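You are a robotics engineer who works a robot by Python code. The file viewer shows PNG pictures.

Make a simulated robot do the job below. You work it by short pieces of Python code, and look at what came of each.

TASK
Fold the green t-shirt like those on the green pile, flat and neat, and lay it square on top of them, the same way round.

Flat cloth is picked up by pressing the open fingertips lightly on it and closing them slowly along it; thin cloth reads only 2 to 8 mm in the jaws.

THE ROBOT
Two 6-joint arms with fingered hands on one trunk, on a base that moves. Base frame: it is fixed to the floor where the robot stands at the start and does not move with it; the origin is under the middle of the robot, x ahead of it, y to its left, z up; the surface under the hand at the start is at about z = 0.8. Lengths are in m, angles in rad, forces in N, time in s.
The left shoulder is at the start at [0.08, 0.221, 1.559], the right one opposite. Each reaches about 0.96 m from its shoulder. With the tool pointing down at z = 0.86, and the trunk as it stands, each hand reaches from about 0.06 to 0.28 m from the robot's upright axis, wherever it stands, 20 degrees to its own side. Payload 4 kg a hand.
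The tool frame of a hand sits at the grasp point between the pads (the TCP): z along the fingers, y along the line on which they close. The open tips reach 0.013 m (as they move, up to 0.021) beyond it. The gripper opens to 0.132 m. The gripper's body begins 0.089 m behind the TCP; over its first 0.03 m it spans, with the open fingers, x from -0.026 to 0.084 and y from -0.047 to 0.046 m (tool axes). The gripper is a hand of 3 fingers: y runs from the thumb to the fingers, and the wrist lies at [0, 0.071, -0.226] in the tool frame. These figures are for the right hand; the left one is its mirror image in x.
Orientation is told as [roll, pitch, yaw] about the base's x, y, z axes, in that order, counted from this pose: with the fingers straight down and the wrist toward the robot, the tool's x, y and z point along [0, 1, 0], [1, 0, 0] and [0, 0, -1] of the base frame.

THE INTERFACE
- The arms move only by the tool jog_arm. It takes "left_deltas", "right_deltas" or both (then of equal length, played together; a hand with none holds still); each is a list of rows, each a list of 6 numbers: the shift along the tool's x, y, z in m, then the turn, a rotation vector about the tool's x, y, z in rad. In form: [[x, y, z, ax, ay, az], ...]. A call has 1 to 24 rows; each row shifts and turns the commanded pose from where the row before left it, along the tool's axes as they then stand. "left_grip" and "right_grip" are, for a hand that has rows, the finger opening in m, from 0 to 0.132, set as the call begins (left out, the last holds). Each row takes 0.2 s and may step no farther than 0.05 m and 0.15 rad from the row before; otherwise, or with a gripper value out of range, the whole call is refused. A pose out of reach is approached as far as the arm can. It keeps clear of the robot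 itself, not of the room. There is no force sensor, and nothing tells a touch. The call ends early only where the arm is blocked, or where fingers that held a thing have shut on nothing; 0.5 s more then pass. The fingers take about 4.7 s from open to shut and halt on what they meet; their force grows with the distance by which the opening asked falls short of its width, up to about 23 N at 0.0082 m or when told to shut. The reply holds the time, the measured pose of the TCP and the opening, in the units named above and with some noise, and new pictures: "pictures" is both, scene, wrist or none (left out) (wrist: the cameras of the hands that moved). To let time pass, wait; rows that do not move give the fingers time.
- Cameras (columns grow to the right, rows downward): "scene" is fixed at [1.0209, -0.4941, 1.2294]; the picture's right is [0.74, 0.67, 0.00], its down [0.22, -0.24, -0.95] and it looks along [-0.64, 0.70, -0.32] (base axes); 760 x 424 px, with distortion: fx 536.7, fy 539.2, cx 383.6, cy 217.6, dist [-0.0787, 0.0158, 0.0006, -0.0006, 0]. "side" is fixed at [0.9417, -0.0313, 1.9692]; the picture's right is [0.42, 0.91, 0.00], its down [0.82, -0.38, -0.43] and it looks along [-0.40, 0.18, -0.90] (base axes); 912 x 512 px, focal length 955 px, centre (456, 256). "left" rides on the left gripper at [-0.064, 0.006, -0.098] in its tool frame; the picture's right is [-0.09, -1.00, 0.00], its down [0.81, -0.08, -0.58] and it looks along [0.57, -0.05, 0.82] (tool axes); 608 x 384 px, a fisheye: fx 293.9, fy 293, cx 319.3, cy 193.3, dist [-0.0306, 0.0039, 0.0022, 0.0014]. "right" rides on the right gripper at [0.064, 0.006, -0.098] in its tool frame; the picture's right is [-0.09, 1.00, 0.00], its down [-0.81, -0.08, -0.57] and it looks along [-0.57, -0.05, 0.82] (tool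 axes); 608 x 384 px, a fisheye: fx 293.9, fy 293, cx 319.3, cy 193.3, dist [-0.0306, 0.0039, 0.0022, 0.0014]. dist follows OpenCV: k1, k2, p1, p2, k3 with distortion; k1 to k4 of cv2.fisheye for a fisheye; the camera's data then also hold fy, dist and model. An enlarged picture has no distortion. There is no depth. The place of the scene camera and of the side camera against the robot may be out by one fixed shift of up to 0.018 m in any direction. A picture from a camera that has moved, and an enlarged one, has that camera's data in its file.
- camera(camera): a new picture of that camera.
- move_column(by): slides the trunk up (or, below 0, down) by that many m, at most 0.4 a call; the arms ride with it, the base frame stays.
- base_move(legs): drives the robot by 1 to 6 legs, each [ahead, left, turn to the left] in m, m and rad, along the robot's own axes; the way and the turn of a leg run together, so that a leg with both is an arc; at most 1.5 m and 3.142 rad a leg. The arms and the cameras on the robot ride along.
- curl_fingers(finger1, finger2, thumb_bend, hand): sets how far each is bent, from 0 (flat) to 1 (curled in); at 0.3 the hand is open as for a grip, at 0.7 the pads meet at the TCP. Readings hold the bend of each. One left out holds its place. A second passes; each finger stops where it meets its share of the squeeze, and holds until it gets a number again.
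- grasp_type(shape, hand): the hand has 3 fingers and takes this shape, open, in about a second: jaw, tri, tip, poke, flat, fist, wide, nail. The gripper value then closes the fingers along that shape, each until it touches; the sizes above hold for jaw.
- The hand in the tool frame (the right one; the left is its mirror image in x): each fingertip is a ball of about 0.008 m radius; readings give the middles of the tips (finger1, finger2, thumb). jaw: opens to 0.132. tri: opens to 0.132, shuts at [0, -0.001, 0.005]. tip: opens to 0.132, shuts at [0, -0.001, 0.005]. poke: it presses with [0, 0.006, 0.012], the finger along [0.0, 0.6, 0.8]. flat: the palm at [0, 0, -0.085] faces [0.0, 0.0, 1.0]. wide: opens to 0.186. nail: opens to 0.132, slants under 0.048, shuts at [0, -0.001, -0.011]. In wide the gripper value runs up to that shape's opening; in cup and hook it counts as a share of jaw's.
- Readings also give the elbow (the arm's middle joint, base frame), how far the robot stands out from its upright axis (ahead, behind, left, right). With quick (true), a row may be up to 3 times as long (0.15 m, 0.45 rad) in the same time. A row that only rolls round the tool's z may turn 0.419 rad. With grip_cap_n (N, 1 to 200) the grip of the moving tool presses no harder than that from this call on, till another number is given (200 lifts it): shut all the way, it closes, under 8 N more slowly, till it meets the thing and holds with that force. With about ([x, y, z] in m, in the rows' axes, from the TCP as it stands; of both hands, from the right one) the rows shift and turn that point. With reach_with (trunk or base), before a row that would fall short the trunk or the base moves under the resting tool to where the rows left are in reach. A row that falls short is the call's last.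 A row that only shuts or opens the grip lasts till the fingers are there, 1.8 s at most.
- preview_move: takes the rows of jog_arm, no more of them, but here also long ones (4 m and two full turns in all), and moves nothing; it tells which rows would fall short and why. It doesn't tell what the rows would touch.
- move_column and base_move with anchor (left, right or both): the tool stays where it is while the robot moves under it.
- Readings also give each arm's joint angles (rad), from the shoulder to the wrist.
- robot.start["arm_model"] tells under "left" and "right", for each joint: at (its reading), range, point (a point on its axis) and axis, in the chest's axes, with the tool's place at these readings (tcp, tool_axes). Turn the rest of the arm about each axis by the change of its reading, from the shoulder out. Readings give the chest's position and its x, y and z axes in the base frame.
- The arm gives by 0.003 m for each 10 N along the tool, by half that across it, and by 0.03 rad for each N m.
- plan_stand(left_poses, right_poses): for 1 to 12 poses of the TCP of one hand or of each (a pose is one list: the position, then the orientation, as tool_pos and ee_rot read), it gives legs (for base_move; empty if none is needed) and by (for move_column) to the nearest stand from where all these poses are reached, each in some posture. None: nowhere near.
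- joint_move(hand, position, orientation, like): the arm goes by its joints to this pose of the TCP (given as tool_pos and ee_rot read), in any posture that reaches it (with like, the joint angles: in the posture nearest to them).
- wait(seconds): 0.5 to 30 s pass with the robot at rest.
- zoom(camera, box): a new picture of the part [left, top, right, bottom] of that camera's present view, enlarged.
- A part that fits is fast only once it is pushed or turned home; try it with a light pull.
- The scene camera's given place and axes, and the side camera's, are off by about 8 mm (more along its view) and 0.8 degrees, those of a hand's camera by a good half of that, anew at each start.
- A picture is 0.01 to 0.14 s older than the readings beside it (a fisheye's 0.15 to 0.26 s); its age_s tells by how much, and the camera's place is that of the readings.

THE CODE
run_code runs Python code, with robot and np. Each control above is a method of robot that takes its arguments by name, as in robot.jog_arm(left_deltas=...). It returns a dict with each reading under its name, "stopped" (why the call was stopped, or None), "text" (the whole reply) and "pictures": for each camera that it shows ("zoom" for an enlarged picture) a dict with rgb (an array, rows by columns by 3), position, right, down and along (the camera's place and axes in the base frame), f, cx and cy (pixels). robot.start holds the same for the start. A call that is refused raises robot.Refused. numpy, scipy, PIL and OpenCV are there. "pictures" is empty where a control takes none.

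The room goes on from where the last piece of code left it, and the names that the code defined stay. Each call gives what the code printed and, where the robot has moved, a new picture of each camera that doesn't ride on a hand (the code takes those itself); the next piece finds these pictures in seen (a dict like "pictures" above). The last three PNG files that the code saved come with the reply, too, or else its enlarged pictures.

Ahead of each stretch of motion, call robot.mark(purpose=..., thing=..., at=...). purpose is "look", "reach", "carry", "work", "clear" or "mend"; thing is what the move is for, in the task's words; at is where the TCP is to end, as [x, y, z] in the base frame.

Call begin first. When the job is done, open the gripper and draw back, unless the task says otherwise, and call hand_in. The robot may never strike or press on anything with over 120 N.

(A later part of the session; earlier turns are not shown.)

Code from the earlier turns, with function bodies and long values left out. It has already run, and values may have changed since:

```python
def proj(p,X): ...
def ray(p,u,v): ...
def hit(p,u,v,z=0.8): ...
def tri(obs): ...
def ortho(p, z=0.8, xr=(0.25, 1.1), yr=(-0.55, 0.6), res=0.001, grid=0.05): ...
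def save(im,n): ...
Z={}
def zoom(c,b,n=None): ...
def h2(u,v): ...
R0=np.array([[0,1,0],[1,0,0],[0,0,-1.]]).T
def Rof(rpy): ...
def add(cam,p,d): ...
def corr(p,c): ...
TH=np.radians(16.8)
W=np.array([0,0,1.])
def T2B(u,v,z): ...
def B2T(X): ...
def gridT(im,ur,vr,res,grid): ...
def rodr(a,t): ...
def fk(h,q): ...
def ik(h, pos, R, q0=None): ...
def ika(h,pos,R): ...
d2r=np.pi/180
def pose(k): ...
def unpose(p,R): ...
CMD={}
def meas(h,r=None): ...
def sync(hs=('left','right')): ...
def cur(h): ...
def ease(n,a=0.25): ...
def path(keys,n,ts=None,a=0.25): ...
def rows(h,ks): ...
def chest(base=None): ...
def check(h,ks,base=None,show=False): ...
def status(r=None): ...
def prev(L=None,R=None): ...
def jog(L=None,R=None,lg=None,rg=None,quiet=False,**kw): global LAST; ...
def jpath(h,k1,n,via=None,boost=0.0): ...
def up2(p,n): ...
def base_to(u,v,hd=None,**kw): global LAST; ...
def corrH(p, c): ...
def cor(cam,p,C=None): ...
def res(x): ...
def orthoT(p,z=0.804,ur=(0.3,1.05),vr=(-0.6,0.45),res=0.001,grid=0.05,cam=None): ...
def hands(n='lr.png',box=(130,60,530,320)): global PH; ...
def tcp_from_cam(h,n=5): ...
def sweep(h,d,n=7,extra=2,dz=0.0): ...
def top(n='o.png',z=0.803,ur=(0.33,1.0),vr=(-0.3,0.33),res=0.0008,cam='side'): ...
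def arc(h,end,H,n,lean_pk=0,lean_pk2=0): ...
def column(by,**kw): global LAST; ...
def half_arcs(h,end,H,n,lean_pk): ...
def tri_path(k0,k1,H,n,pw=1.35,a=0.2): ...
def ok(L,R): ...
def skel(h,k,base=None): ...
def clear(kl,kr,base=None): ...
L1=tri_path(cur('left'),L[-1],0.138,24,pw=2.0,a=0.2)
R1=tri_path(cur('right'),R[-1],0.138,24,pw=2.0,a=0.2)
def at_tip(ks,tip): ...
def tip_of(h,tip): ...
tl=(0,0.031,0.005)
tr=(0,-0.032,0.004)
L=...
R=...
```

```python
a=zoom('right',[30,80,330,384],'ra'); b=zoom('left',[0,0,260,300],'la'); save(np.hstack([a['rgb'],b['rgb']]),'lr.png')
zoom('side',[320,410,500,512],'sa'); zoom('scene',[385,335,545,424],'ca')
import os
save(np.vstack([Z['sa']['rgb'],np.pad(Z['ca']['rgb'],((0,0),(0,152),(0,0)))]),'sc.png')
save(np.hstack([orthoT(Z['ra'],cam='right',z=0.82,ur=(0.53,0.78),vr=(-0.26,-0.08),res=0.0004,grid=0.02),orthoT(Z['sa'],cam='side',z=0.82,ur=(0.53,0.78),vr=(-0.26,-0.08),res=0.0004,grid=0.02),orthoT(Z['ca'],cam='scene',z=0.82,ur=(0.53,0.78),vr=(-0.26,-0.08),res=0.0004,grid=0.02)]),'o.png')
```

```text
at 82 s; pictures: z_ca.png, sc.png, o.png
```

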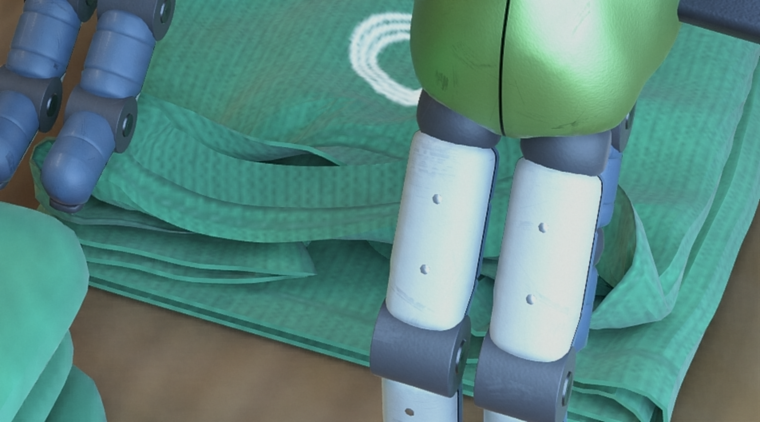

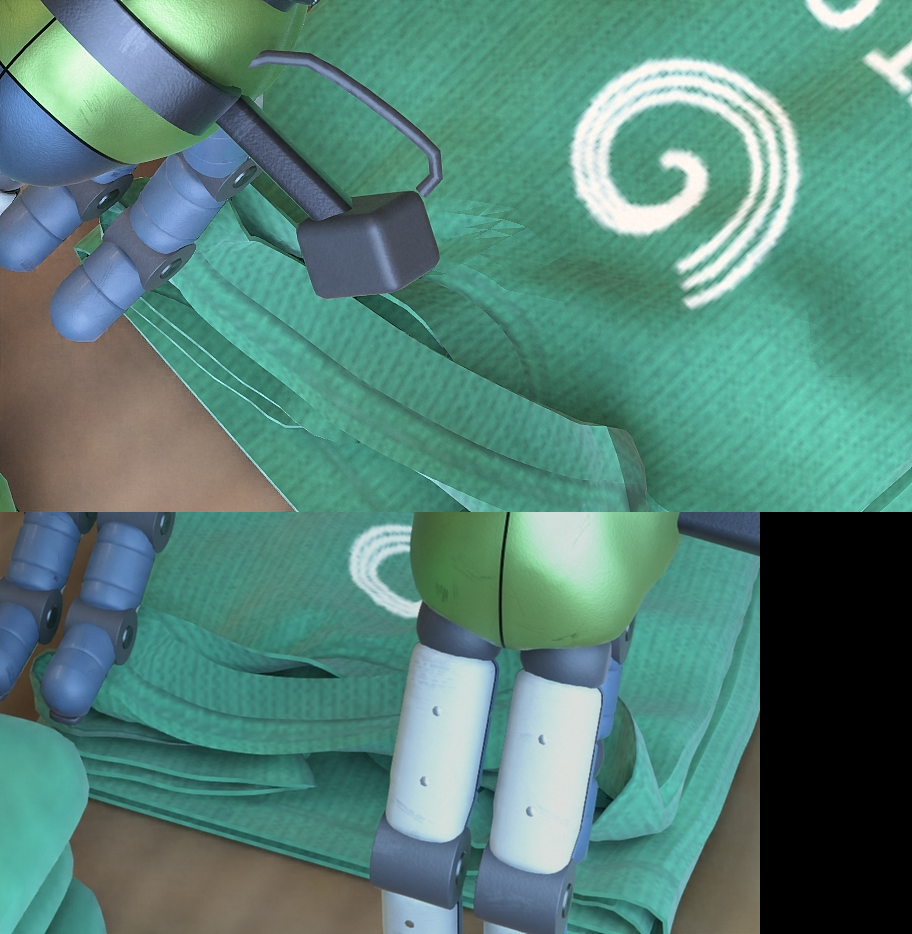

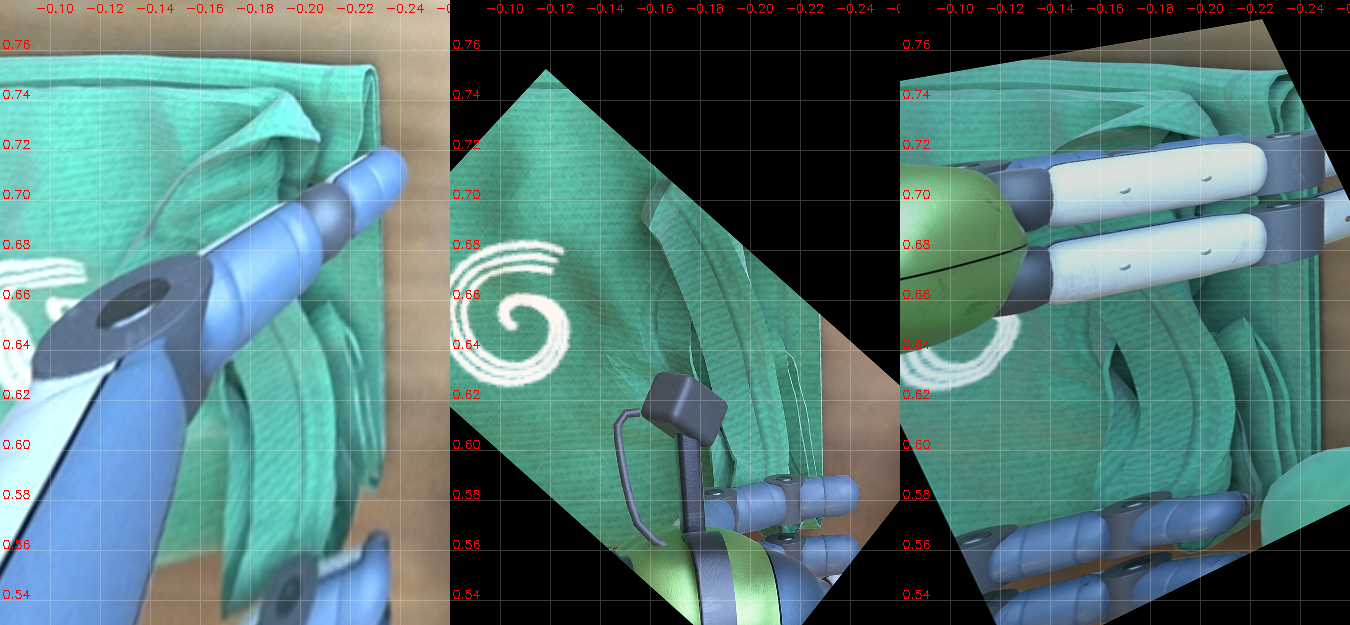

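```python
tl2=(0,0.038,0.005); tr2=(0,-0.039,0.004)
k0l=tip_of('left',tl2); k0r=tip_of('right',tr2); print(k0l,k0r)
La=at_tip(path([k0l,[0.585,-0.205,0.856,90,2,-39],[0.598,-0.155,0.852,90,5,-44],[0.603,-0.146,0.830,90,5,-45]],12,ts=[0,0.3,0.72,1],a=0.3),tl2)
Ra=at_tip(path([k0r,[0.716,-0.205,0.858,-90,-6,-5],[0.699,-0.145,0.853,-90,-18,-13],[0.695,-0.134,0.831,-90,-20,-14]],12,ts=[0,0.3,0.72,1],a=0.3),tr2)
Lb=at_tip(path([[0.603,-0.146,0.830,90,5,-45],[0.603,-0.19,0.8275,90,5,-45],[0.600,-0.228,0.827,90,5,-45],[0.598,-0.246,0.832,90,5,-45]],15,a=0.25),tl2)
Rb=at_tip(path([[0.695,-0.134,0.831,-90,-20,-14],[0.695,-0.185,0.828,-90,-20,-14],[0.698,-0.228,0.8275,-90,-20,-14],[0.70,-0.248,0.832,-90,-20,-14]],15,a=0.25),tr2)
print([clear(a,b) for a,b in zip(La[::2],Ra[::2])]); print([clear(a,b) for a,b in zip(Lb[::2],Rb[::2])])
print(check('left',Lb),check('right',Rb))
print('thumb',np.array([B2T(pose(k)[0]+pose(k)[1]@[0,-0.039,0.004]) for k in np.r_[La,Lb]])[:,1:].round(3).T)
print(ok(La,Ra))
```

```text
[  0.577   -0.2303   0.839   90.       0.     -35.    ] [  0.724  -0.233   0.843 -90.     -0.      0.   ]
[(0.05, 6, 4), (0.048, 6, 4), (0.044, 6, 4), (0.037, 6, 4), (0.032, 6, 4), (0.029, 6, 4)]
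[(0.028, 6, 4), (0.029, 6, 4), (0.031, 6, 4), (0.032, 6, 4), (0.035, 6, 4), (0.039, 6, 4), (0.043, 6, 4), (0.045, 6, 4)]
[0.31, 0.29, 0.27, 0.25, 0.22, 0.19, 0.17, 0.14, 0.11, 0.09, 0.06, 0.04, 0.04, 0.04, 0.04] [0.42, 0.42, 0.41, 0.4, 0.39, 0.38, 0.37, 0.36, 0.35, 0.35, 0.34, 0.33, 0.32, 0.31, 0.31]
thumb [[-0.291 -0.285 -0.276 -0.266 -0.252 -0.236 -0.22  -0.21  -0.205 -0.201 -0.2   -0.2   -0.201 -0.206 -0.213 -0.221 -0.23  -0.238 -0.246 -0.254 -0.263
  -0.271 -0.279 -0.287 -0.294 -0.298 -0.3  ]
 [ 0.886  0.892  0.9    0.905  0.906  0.907  0.907  0.906  0.902  0.894  0.887  0.885  0.885  0.884  0.884  0.883  0.883  0.883  0.882  0.882  0.882
   0.882  0.882  0.883  0.885  0.886  0.887]]
left_deltas 12 step 0.0161 0.031 min margin 0.32
right_deltas 12 step 0.0189 0.077 min margin 0.37
every row is in reach
True
at 82 s; pictures: scene, side
```

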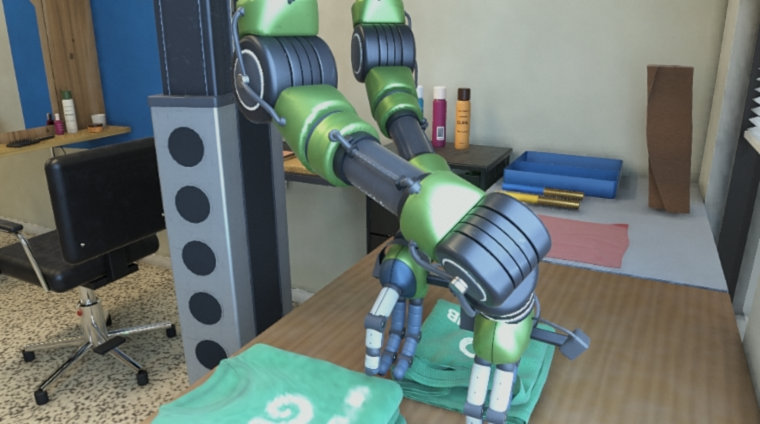

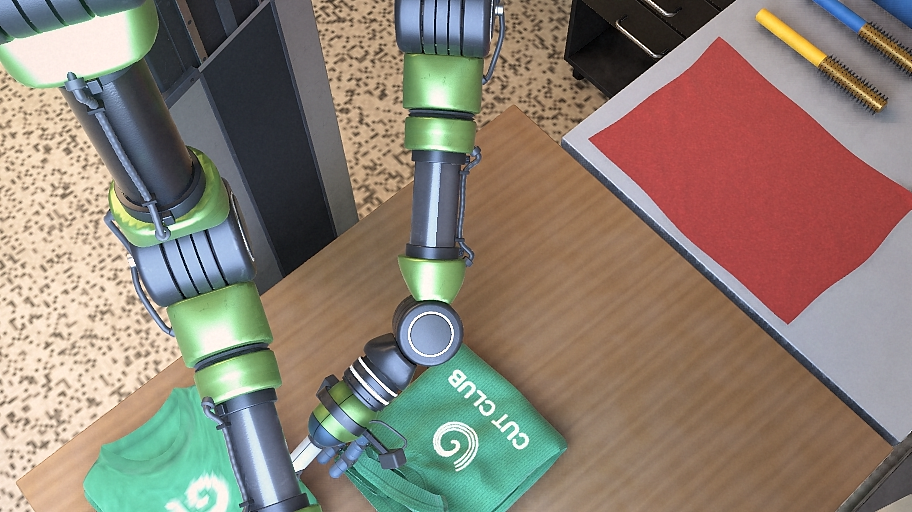

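```python
robot.mark(purpose='mend',thing='turned-back collar of the green t-shirt',at=pose(Rb[-1])[0].tolist())
r=jog(La,Ra,lg=0.06,rg=0.06); hands(box=(30,0,580,384)); zoom('scene',[385,300,565,424],'a')
print(ok(Lb,Rb))
```

```text
t 85.2 stopped None base [ 0.279 -0.019] 13.7 cz 1.5746
  left [ 0.599  -0.1695  0.8593] [ 89.8   5.1 -44.6] err mm [-1.4 -0.1 -1. ] w 0.0596 tips [[0.038, 0.0047], [0.0375, 0.005], [-0.0394, 0.0041]] q [-0.796, 0.119, 0.0, 0.806, 1.855, -1.07, 0.784]
  right [ 0.6981 -0.1709  0.8434] [-90.1 -20.  -14.1] err mm [-1.4  0.  -0.1] w 0.0589 tips [[0.0369, 0.005], [0.0367, 0.0061], [-0.039, 0.0038]] q [0.159, 0.035, 0.0, 1.244, 0.478, -1.583, 1.667]
left_deltas 15 step 0.0083 0.0 min margin 0.04
right_deltas 15 step 0.0094 0.0 min margin 0.31
every row is in reach
True
at 85 s; pictures: scene, side, lr.png, z_a.png
```

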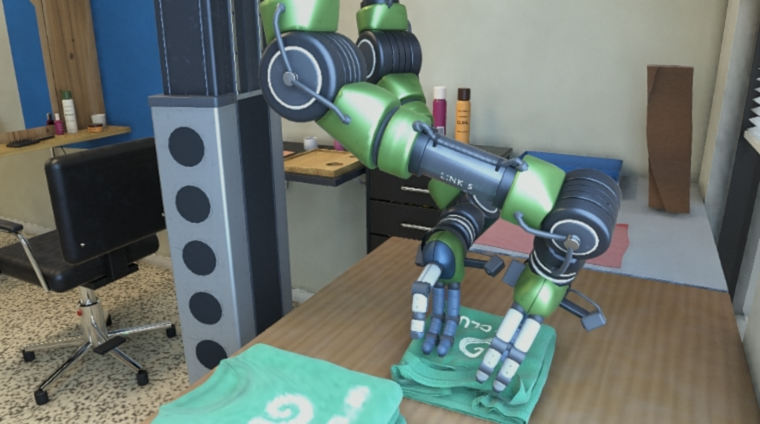

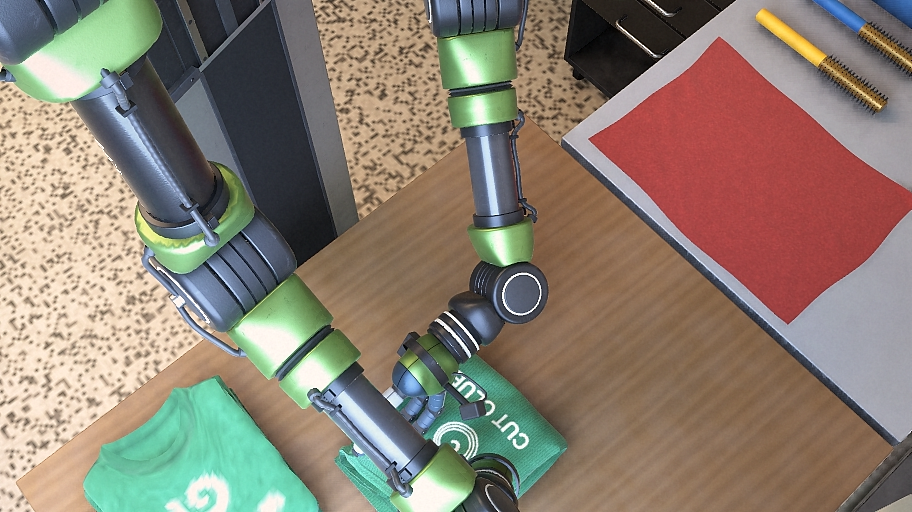

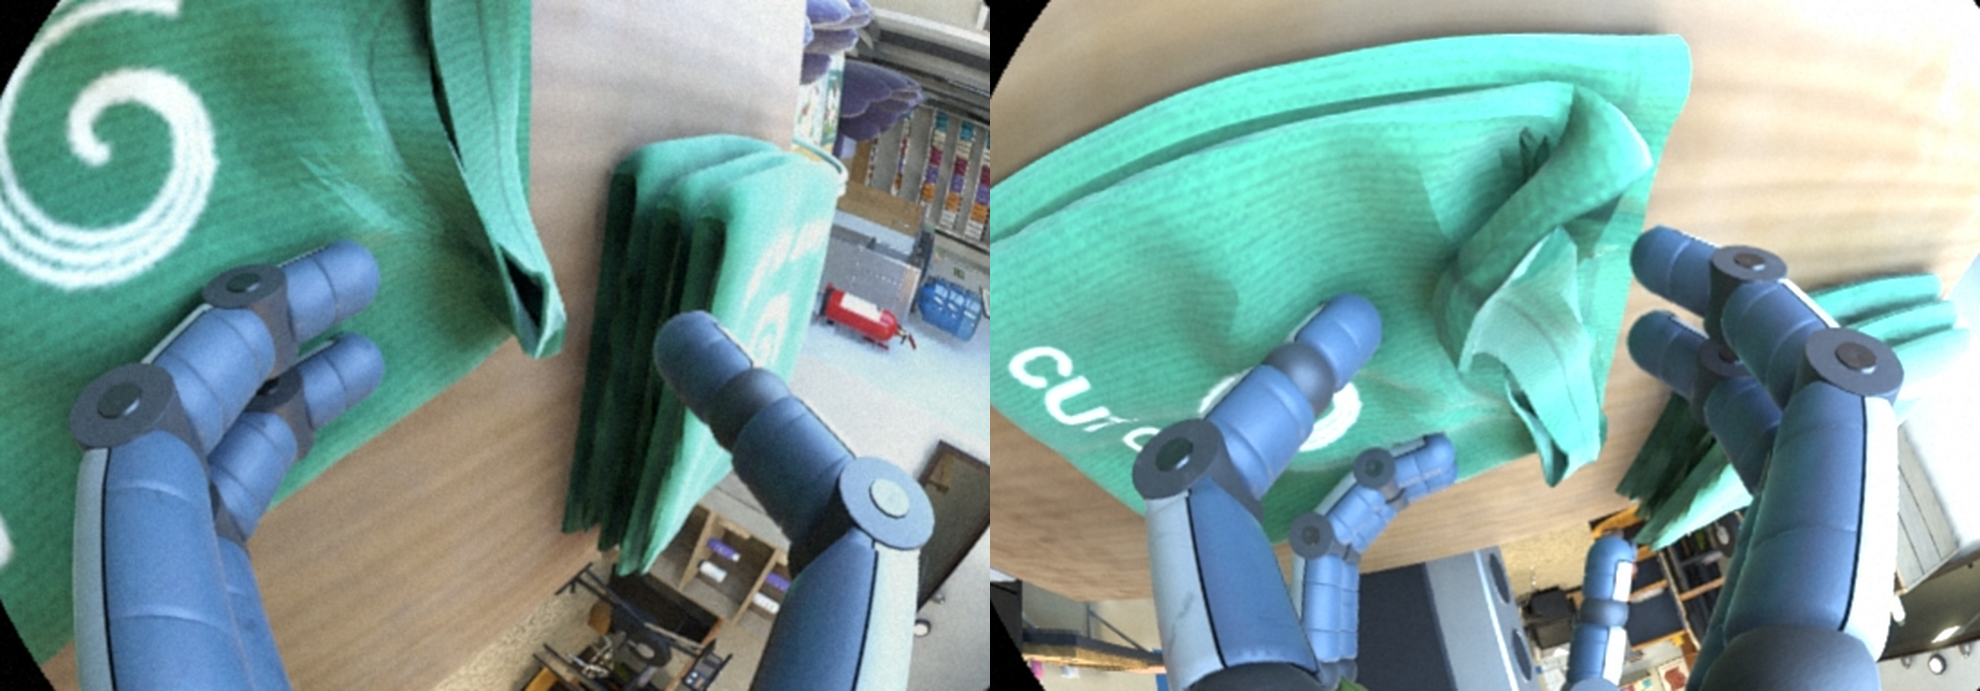

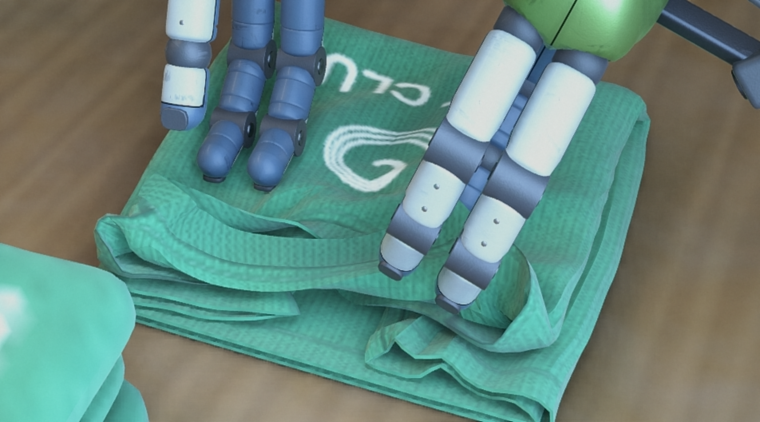

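```python
Lb[2:12,2]-=0.001; Rb[2:12,2]-=0.001
if ok(Lb,Rb):
    r=jog(Lb,Rb); hands(box=(30,0,580,384)); zoom('scene',[385,300,565,424],'a'); top('o.png',z=0.818)
```

```text
left_deltas 15 step 0.0083 0.0 min margin 0.03
right_deltas 15 step 0.0094 0.0 min margin 0.31
every row is in reach
t 88.8 stopped None base [ 0.279 -0.019] 13.7 cz 1.5746
  left [ 0.5947 -0.2697  0.8603] [ 89.9   5.1 -44.5] err mm [-0.6 -0.4 -2. ] w 0.0596 tips [[0.038, 0.0047], [0.0375, 0.005], [-0.0394, 0.0041]] q [-1.021, 0.393, 0.0, 0.382, 2.129, -0.976, 0.546]
  right [ 0.7028 -0.285   0.844 ] [-90.1 -20.1 -14. ] err mm [-1.7 -0.1 -0.5] w 0.0599 tips [[0.0369, 0.005], [0.0367, 0.0061], [-0.0396, 0.0037]] q [0.463, 0.07, 0.0, 1.204, 0.37, -1.702, 1.4]
at 89 s; pictures: scene, side, lr.png, z_a.png, o.png
```

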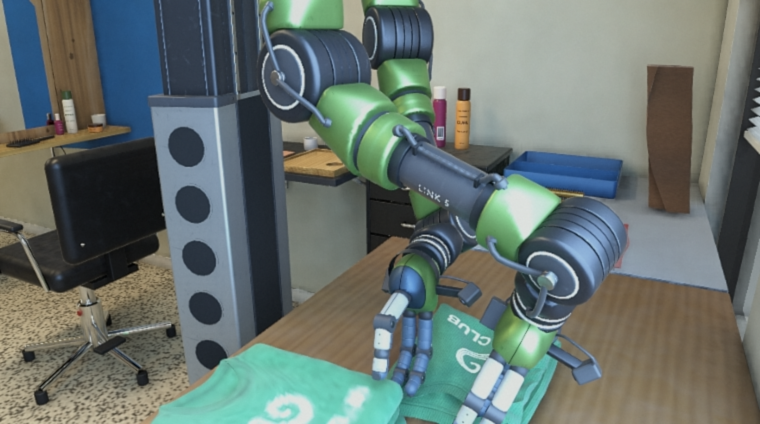

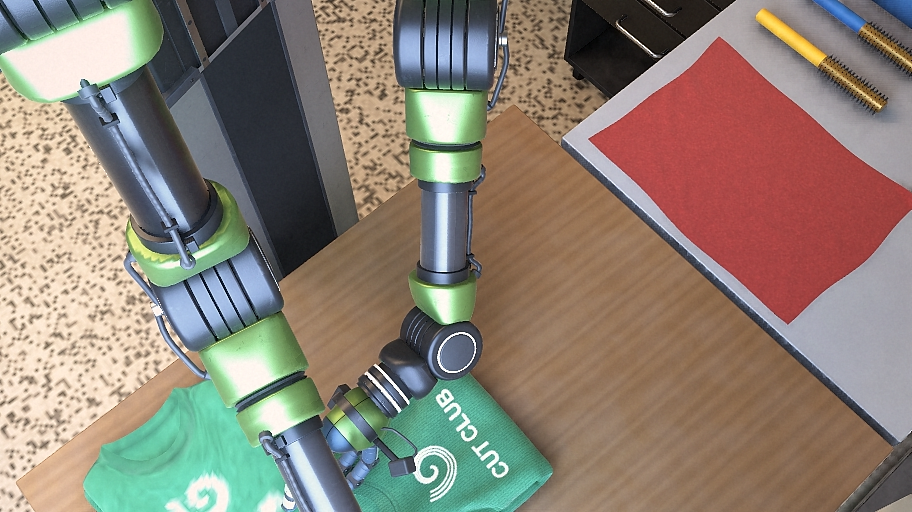

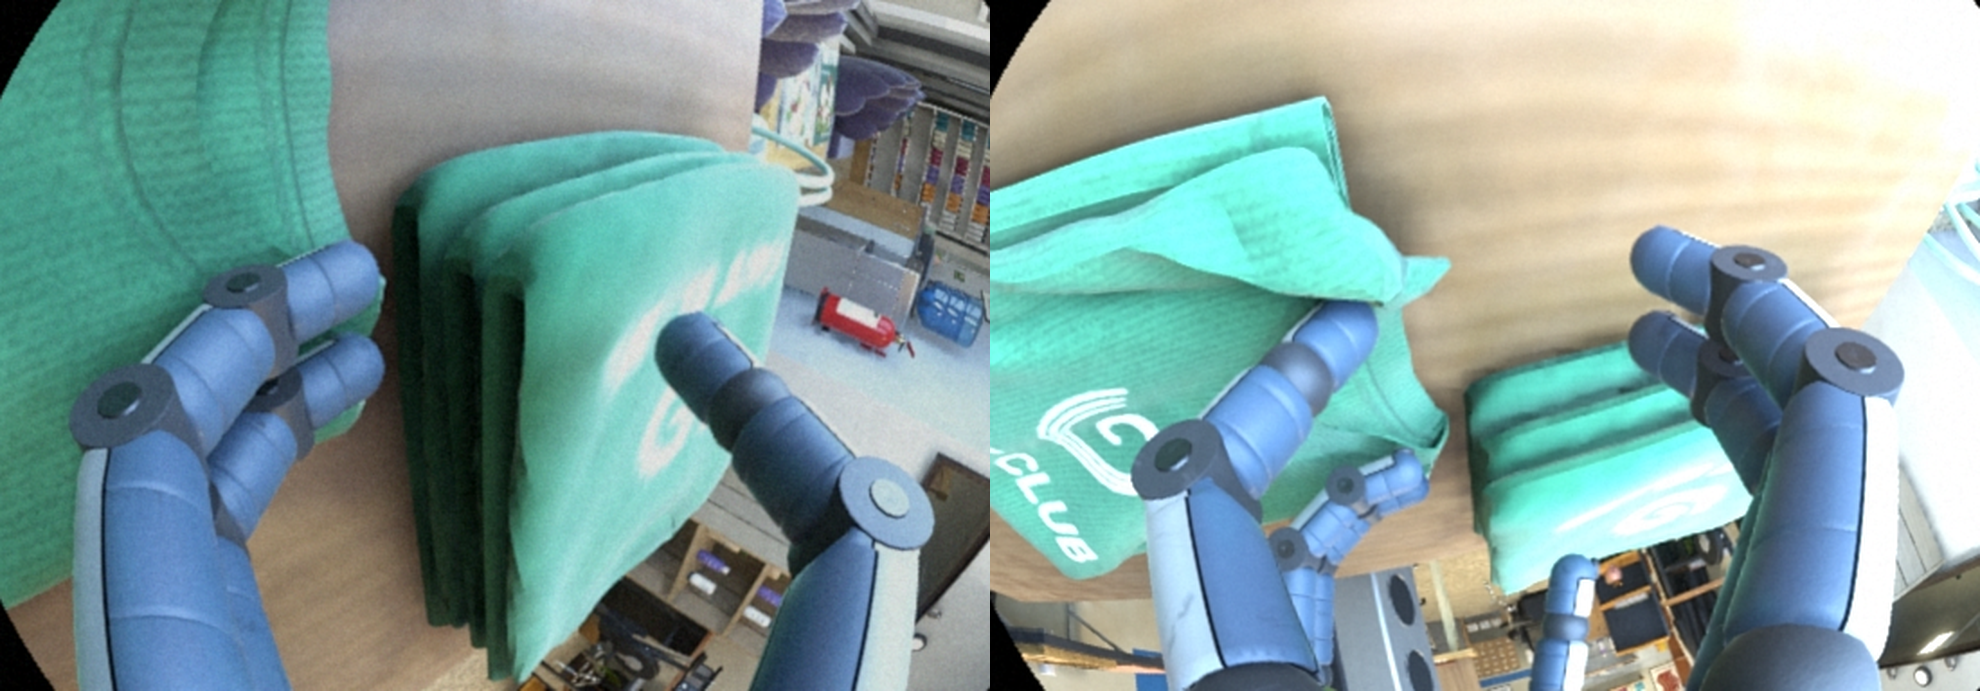

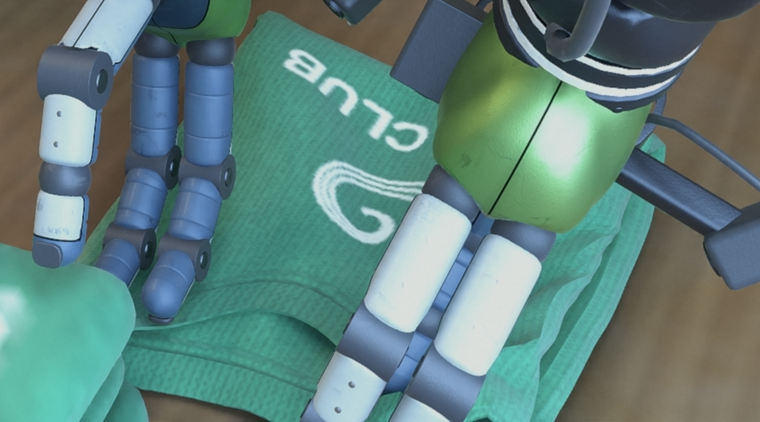

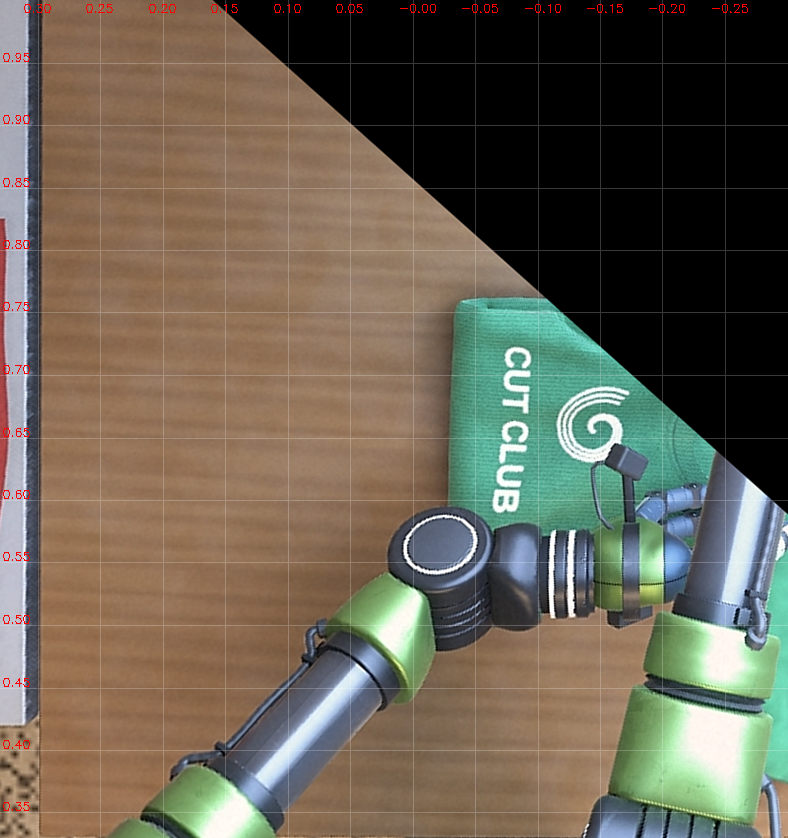

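```python
a=zoom('right',[60,30,330,330]); Z['ra']=a; b=zoom('left',[0,0,300,384]); Z['la']=b; save(np.hstack([a['rgb'],b['rgb']]),'lr.png')
Z['sa']=zoom('side',[320,360,580,512]); Z['ca']=zoom('scene',[440,330,600,424])
save(np.vstack([Z['sa']['rgb'],np.pad(Z['ca']['rgb'],((0,0),(0,152),(0,0)))]),'sc.png')
kw=dict(z=0.812,ur=(0.53,0.80),vr=(-0.30,0.0),res=0.0005,grid=0.02)
save(np.hstack([orthoT(PH['right'],cam='right',**kw),orthoT(Z['la'],cam='left',**kw),orthoT(Z['sa'],cam='side',**kw)]),'o.png')
```

```text
at 89 s; pictures: lr.png, sc.png, o.png
```

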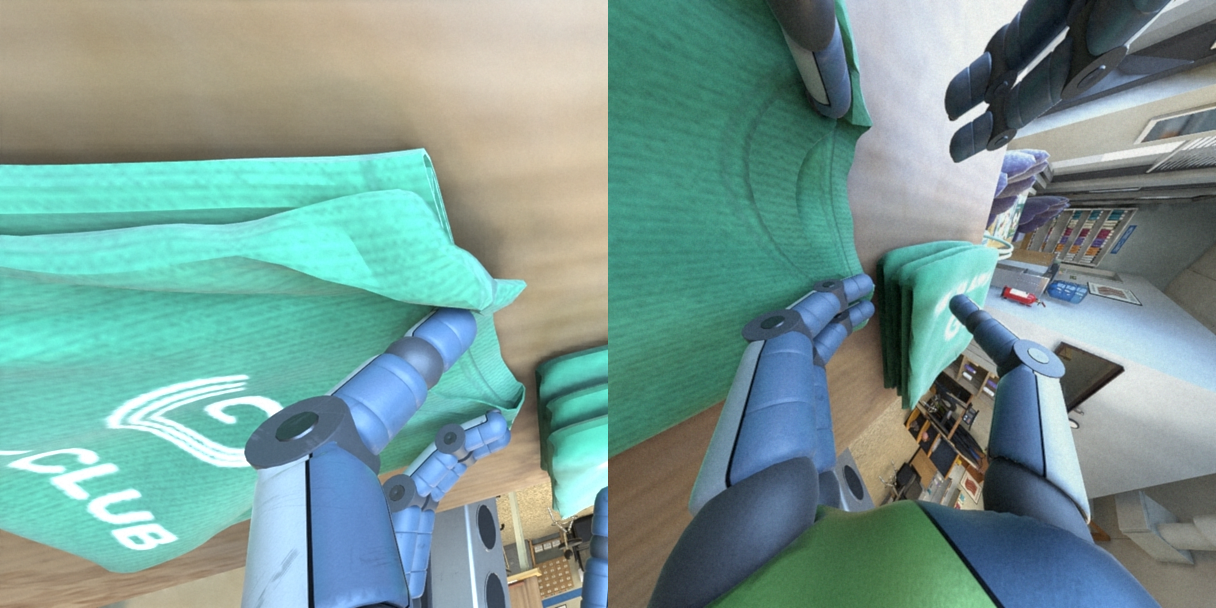

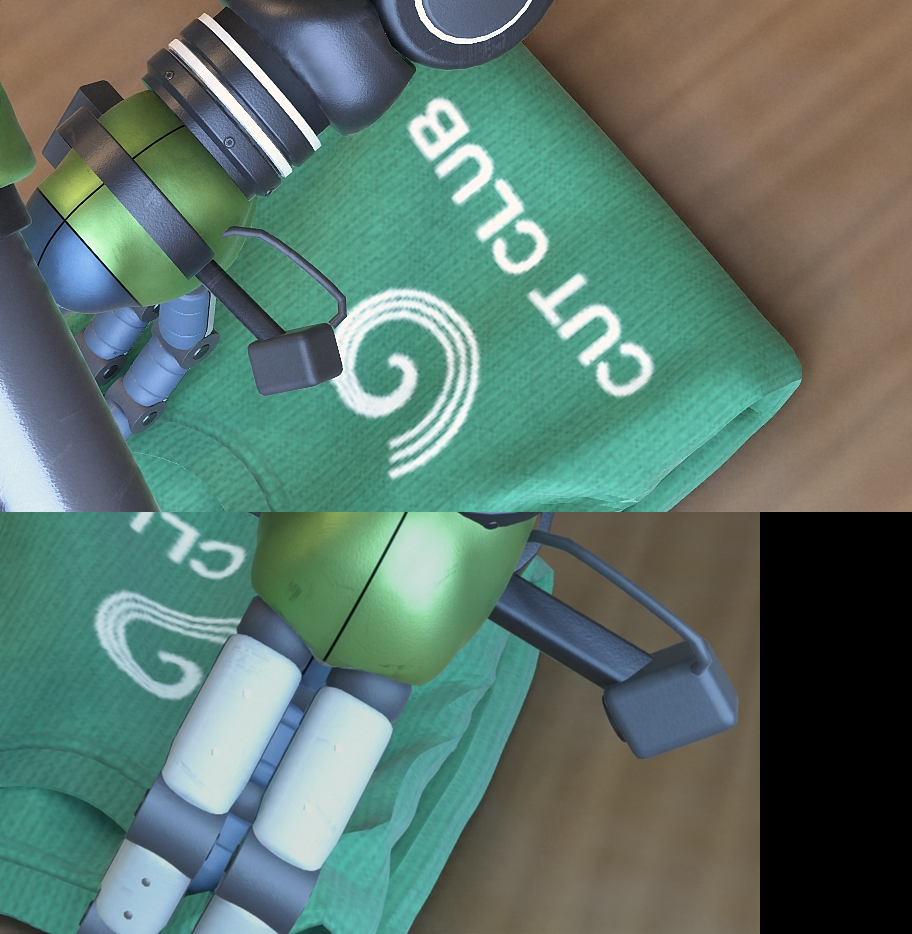

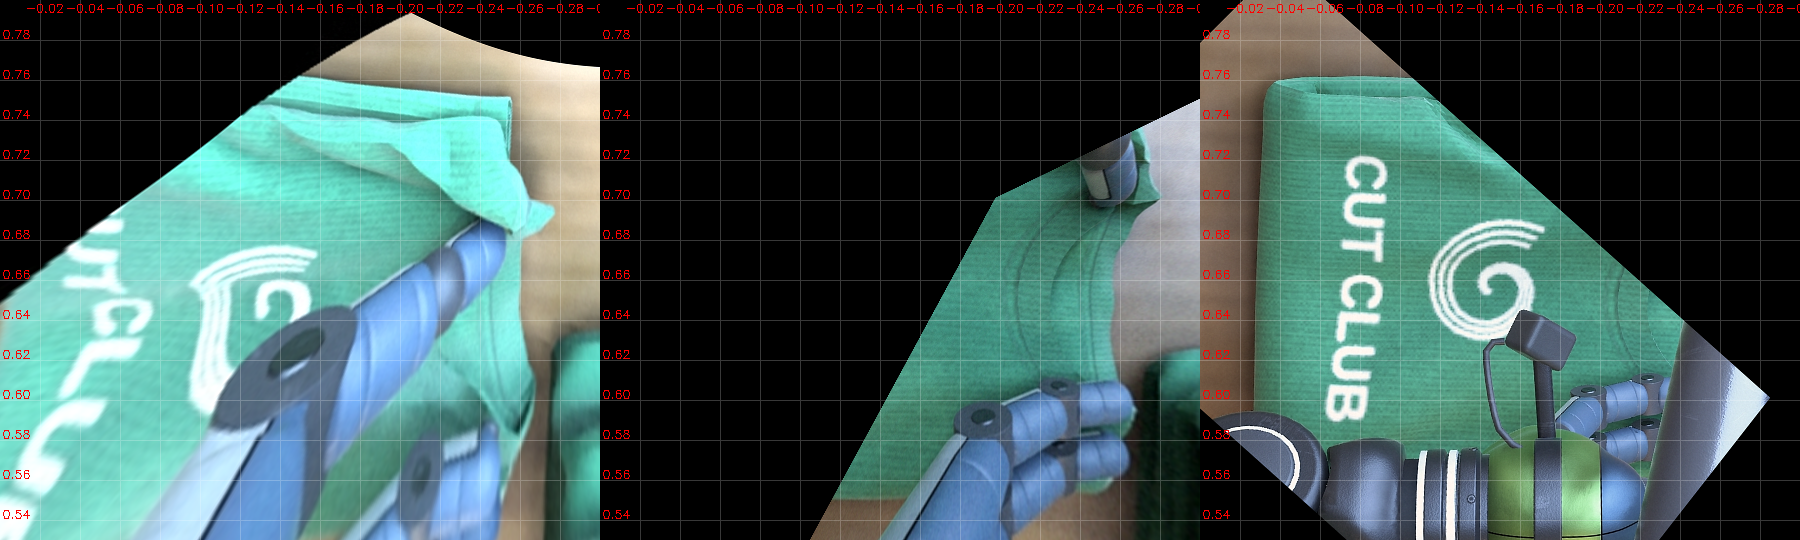

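```python
La=at_tip(path([tip_of('left',tl2),[0.596,-0.236,0.85,90,4,-40],[0.588,-0.19,0.864,89,1,-18],[0.583,-0.156,0.860,88,0,0]],16,ts=[0,0.25,0.65,1],a=0.25),tl2)
Ra=at_tip(path([tip_of('right',tr2),[0.718,-0.238,0.832,-90,-12,-14],[0.738,-0.226,0.838,-90,-5,-12],[0.737,-0.19,0.86,-91,0,-5],[0.731,-0.16,0.861,-92,0,0]],16,ts=[0,0.25,0.5,0.78,1],a=0.25),tr2)
print([clear(a,b) for a,b in zip(La[::2],Ra[::2])],clear(La[-1],Ra[-1]))
print('thumb',np.array([B2T(pose(k)[0]+pose(k)[1]@[0,-0.039,0.004]) for k in La])[:,1:].round(3).T)
if ok(La,Ra) and min(clear(a,b)[0] for a,b in zip(La,Ra))>0.012:
    robot.mark(purpose='mend',thing='rucked far shoulder of the green t-shirt',at=pose(Ra[-1])[0].tolist())
    r=jog(La,Ra,lg=0.063,rg=0.063); hands(box=(30,0,580,384)); zoom('scene',[385,300,565,424],'a')
    kw=dict(z=0.815,ur=(0.53,0.80),vr=(-0.30,0.0),res=0.0005,grid=0.02)
    save(np.hstack([orthoT(PH['right'],cam='right',**kw),orthoT(PH['left'],cam='left',**kw),orthoT(zoom('side',[320,360,580,512]),cam='side',**kw)]),'o.png')
```

```text
[(0.045, 6, 4), (0.044, 6, 4), (0.043, 6, 3), (0.047, 6, 3), (0.041, 6, 3), (0.033, 6, 3), (0.027, 6, 4), (0.023, 6, 4)] (0.022, 6, 4)
thumb [[-0.3   -0.299 -0.298 -0.296 -0.294 -0.289 -0.284 -0.277 -0.27  -0.263 -0.256 -0.25  -0.243 -0.238 -0.234 -0.233]
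 [ 0.888  0.891  0.895  0.899  0.901  0.901  0.9    0.897  0.893  0.889  0.883  0.878  0.872  0.866  0.862  0.861]]
left_deltas 16 step 0.0085 0.085 min margin 0.05
right_deltas 16 step 0.0121 0.048 min margin 0.31
every row is in reach
t 92.6 stopped None base [ 0.279 -0.019] 13.7 cz 1.5746
  left [ 0.5812 -0.1941  0.8638] [88.1 -0.1  0. ] err mm [-0.5 -0.1 -1.2] w 0.0626 tips [[0.0394, 0.0046], [0.0379, 0.005], [-0.0408, 0.0035]] q [-1.124, 0.213, 0.0, 1.094, 0.606, -0.841, 2.117]
  right [ 0.7277 -0.1995  0.8647] [-92.   -0.1   0. ] err mm [-2.  -0.6 -0.3] w 0.063 tips [[0.0387, 0.0043], [0.0394, 0.0048], [-0.041, 0.0041]] q [0.414, -0.126, 0.0, 1.492, 0.691, -1.501, 1.333]
at 93 s; pictures: scene, side, lr.png, z_a.png, o.png
```

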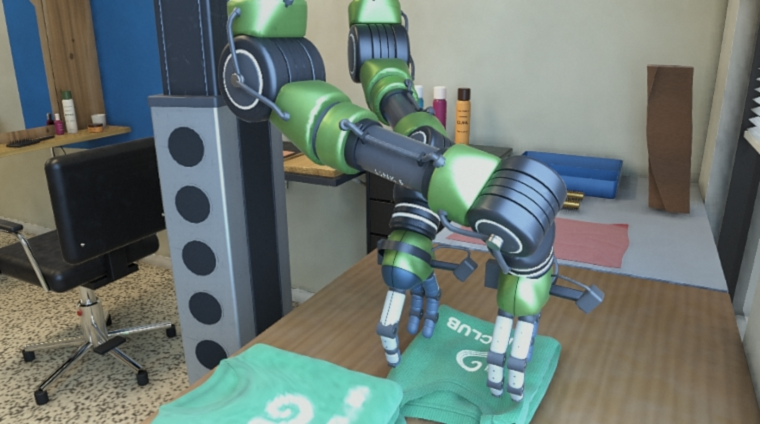

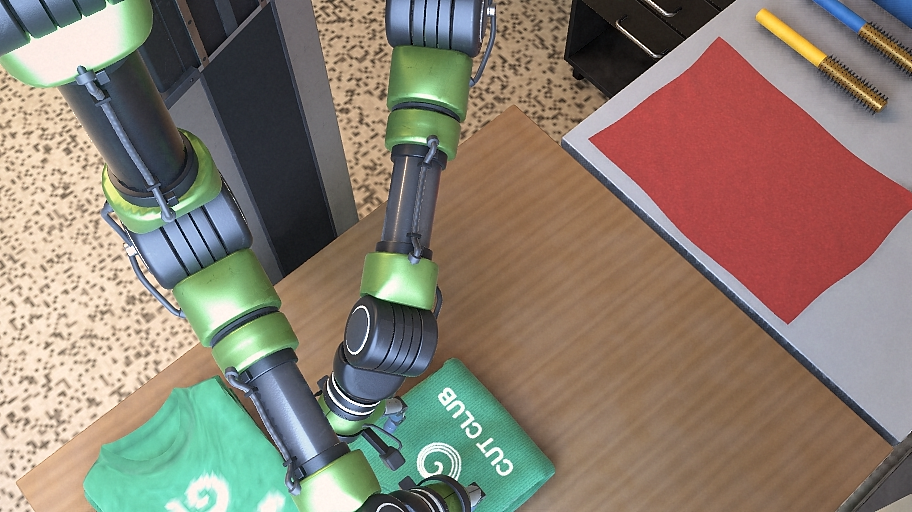

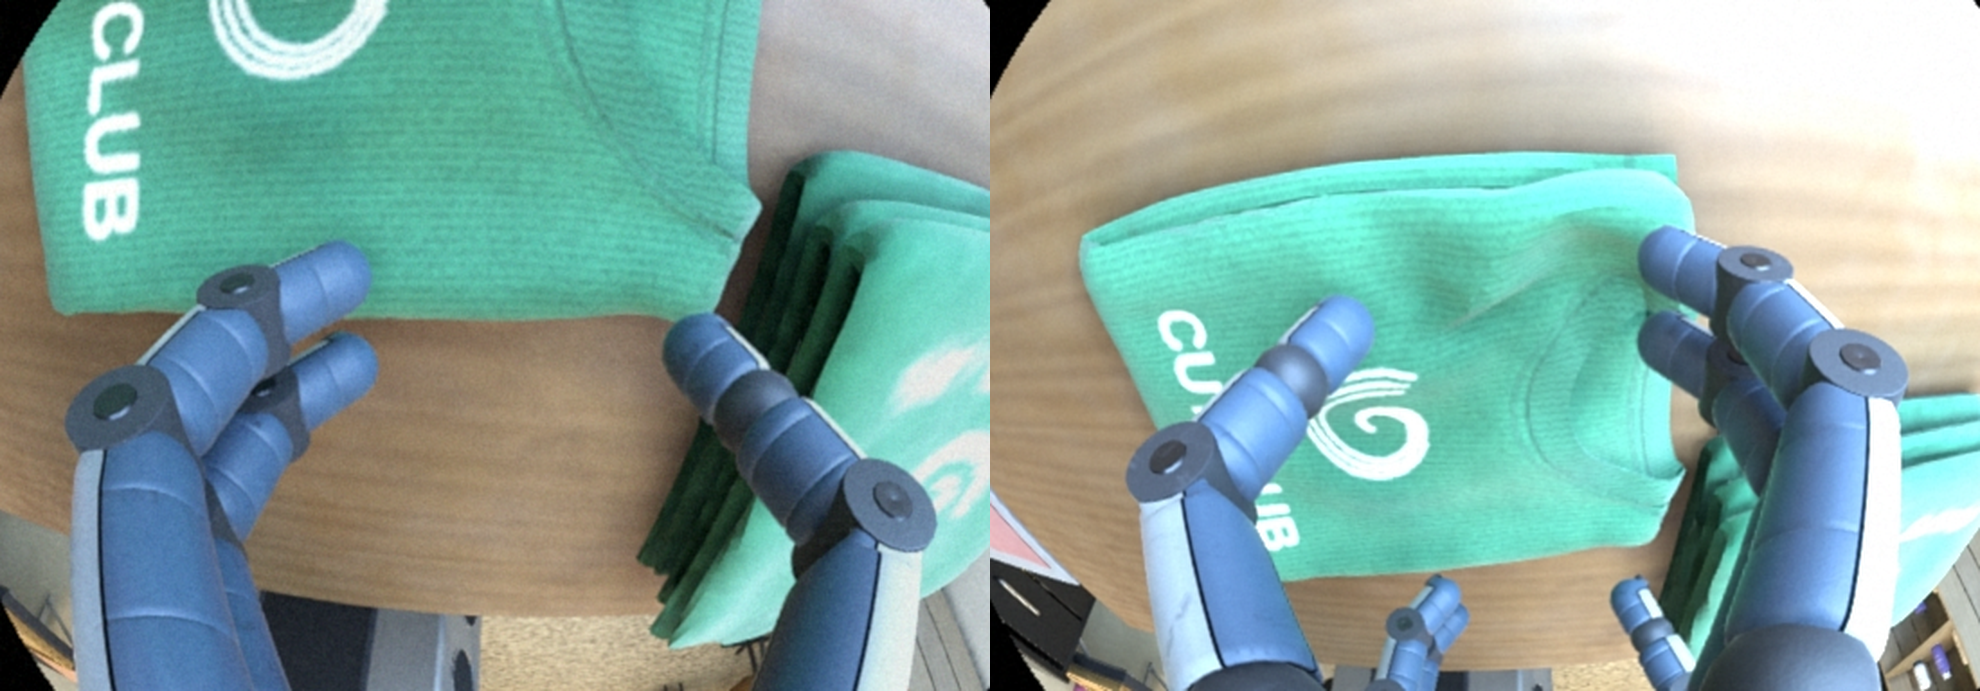

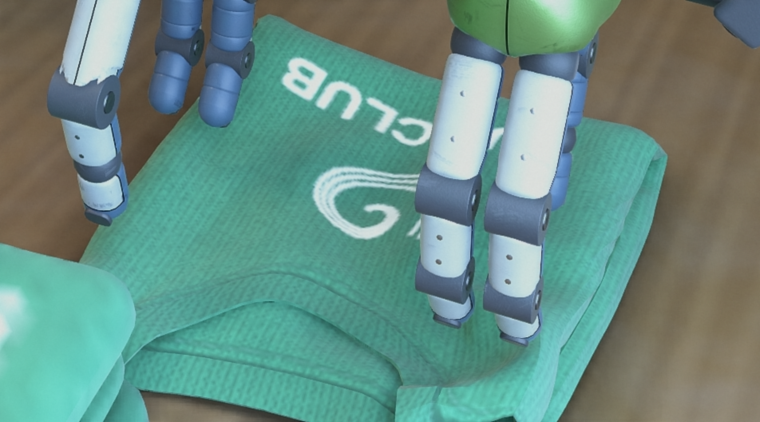

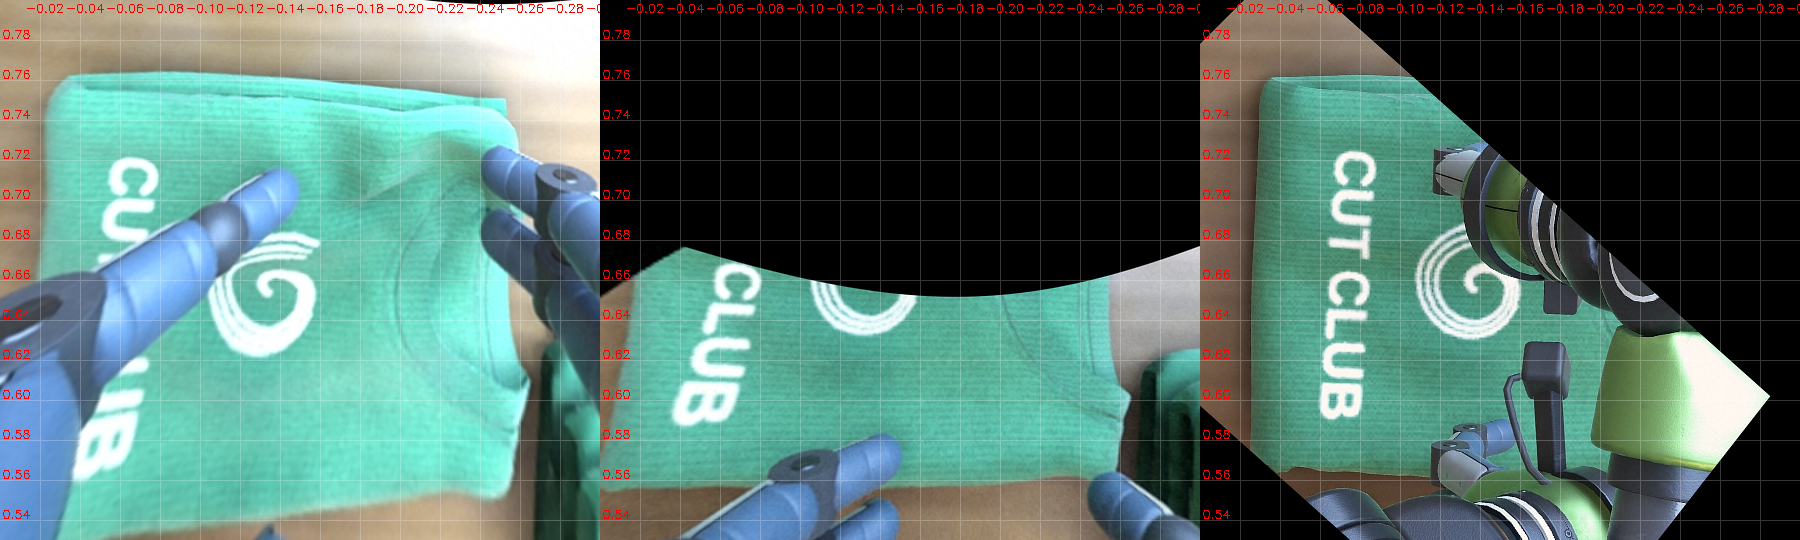

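```python
SEP=0.146
def pair(m,sep=None,dl=0.0):
    # m = u,v,z,psi,lean of the middle between both hands; psi 0: as picked, -90: as laid
    sep=sep or SEP; out=[]
    Rz=rodr(W,m[3]*d2r)
    for sg,yaw in ((-1,90),(1,-90)):
        M=Rz@rodr([1,0,0],m[4]*d2r)@rodr(W,yaw*d2r)
        p=np.array(m[:3])+Rz@[sg*sep/2,sg*dl,0]
        out.append(unpose(T2B(*p),rodr(W,TH)@M@R0))
    return out
def pairs(ms,**kw):
    a=[pair(m,**kw) for m in ms]; return np.array([x[0] for x in a]),np.array([x[1] for x in a])
B0=(0.279,-0.019,13.7,1.5746); BF=(0.15,-0.10,-23,1.5746)
m0=[0.655,-0.17,0.826,0,0]; m1=[0.655,-0.135,0.93,-3,0]; m2=[0.66,-0.19,1.03,-32,8]
ms=path([m0+[0],m1+[0],m2+[0]],12)[:,:5]; L,R=pairs(ms)
print(check('left',L,B0),check('right',R,B0),[clear(a,b,B0) for a,b in zip(L,R)])
for s in np.linspace(0,1,6):
    B=tuple(np.array(B0)*(1-s)+np.array(BF)*s); print(np.round(B,2),check('left',L[-1:],B),check('right',R[-1:],B),clear(L[-1],R[-1],B))
ms=path([m2+[0],[0.655,-0.33,1.03,-75,30,0],[0.635,-0.373,1.005,-90,36,0],[0.575,-0.373,0.965,-90,28,0],[0.52,-0.373,0.925,-90,16,0],[0.479,-0.373,0.887,-90,2,0],[0.45,-0.373,0.885,-90,0,0]],20)[:,:5]; L,R=pairs(ms)
print(check('left',L,BF),check('right',R,BF),[clear(a,b,BF) for a,b in zip(L,R)])
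c,A=chest(BF); print([ (A.T@(skel('right',k,BF)[0][1]-c)).round(2).tolist() for k in R[-4:]])
```

```text
[0.61, 0.81, 0.83, 0.84, 0.84, 0.8, 0.71, 0.62, 0.52, 0.43, 0.37, 0.35] [0.62, 0.59, 0.55, 0.52, 0.48, 0.45, 0.43, 0.42, 0.41, 0.41, 0.42, 0.42] [(0.02, 6, 4), (0.02, 6, 4), (0.02, 6, 4), (0.02, 6, 4), (0.02, 6, 4), (0.02, 6, 4), (0.02, 6, 4), (0.02, 6, 4), (0.02, 6, 4), (0.02, 6, 4), (0.02, 6, 4), (0.02, 6, 4)]
[ 0.28 -0.02 13.7   1.57] [0.35] [0.42] (0.02, 6, 4)
[ 0.25 -0.04  6.36  1.57] [0.33] [0.51] (0.02, 6, 4)
[ 0.23 -0.05 -0.98  1.57] [0.3] [0.58] (0.02, 6, 4)
[ 0.2  -0.07 -8.32  1.57] [0.26] [0.65] (0.02, 6, 4)
[  0.18  -0.08 -15.66   1.57] [0.22] [0.71] (0.02, 6, 4)
[  0.15  -0.1  -23.     1.57] [0.17] [0.79] (0.02, 6, 4)
[0.17, 0.16, 0.14, 0.12, 0.1, 0.09, 0.09, 0.09, 0.11, 0.14, 0.2, 0.24, 0.24, 0.25, 0.25, 0.25, 0.25, 0.25, 0.26, 0.26] [0.79, 0.82, 0.85, 0.88, 0.86, 0.85, 0.84, 0.82, 0.81, 0.81, 0.85, 0.89, 0.86, 0.77, 0.66, 0.56, 0.47, 0.45, 0.46, 0.47] [(0.02, 6, 4), (0.02, 6, 4), (0.02, 6, 4), (0.02, 6, 4), (0.02, 6, 4), (0.02, 6, 4), (0.02, 6, 4), (0.02, 6, 4), (0.02, 6, 4), (0.02, 6, 4), (0.02, 6, 4), (0.02, 6, 4), (0.02, 6, 4), (0.02, 6, 4), (0.02, 6, 4), (0.02, 6, 4), (0.02, 6, 4), (0.02, 6, 4), (0.02, 6, 4), (0.02, 6, 4)]
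[[0.03, -0.22, -0.37], [0.02, -0.22, -0.37], [0.01, -0.22, -0.37], [0.01, -0.22, -0.37]]
at 93 s; pictures: none, as the robot has not moved
```

```python
L=path([cur('left'),[0.5825,-0.192,0.823,88,0,1]],7,a=0.4); R=path([cur('right'),[0.7285,-0.197,0.823,-92,0,1]],7,a=0.4)
if ok(L,R):
    robot.mark(purpose='reach',thing='collar-end corners of the folded green t-shirt',at=pose(R[-1])[0].tolist())
    r=jog(L,R); hands(box=(30,0,580,384)); zoom('scene',[365,300,565,424],'a')
```

```text
left_deltas 7 step 0.0084 0.003 min margin 0.39
right_deltas 7 step 0.0084 0.003 min margin 0.51
every row is in reach
t 94.6 stopped None base [ 0.279 -0.019] 13.7 cz 1.5747
  left [ 0.5819 -0.1923  0.8232] [88.  -0.2  1.3] err mm [-0.6 -0.3  0.2] w 0.0628 tips [[0.0394, 0.0046], [0.0379, 0.005], [-0.0408, 0.0035]] q [-1.126, 0.291, 0.0, 0.855, 0.675, -0.724, 2.004]
  right [ 0.7266 -0.1975  0.8237] [-91.9  -0.1   1. ] err mm [-1.9 -0.5  0.7] w 0.063 tips [[0.0387, 0.0043], [0.0394, 0.0048], [-0.041, 0.0041]] q [0.421, -0.08, 0.0, 1.314, 0.716, -1.412, 1.241]
at 95 s; pictures: scene, side, lr.png, z_a.png
```

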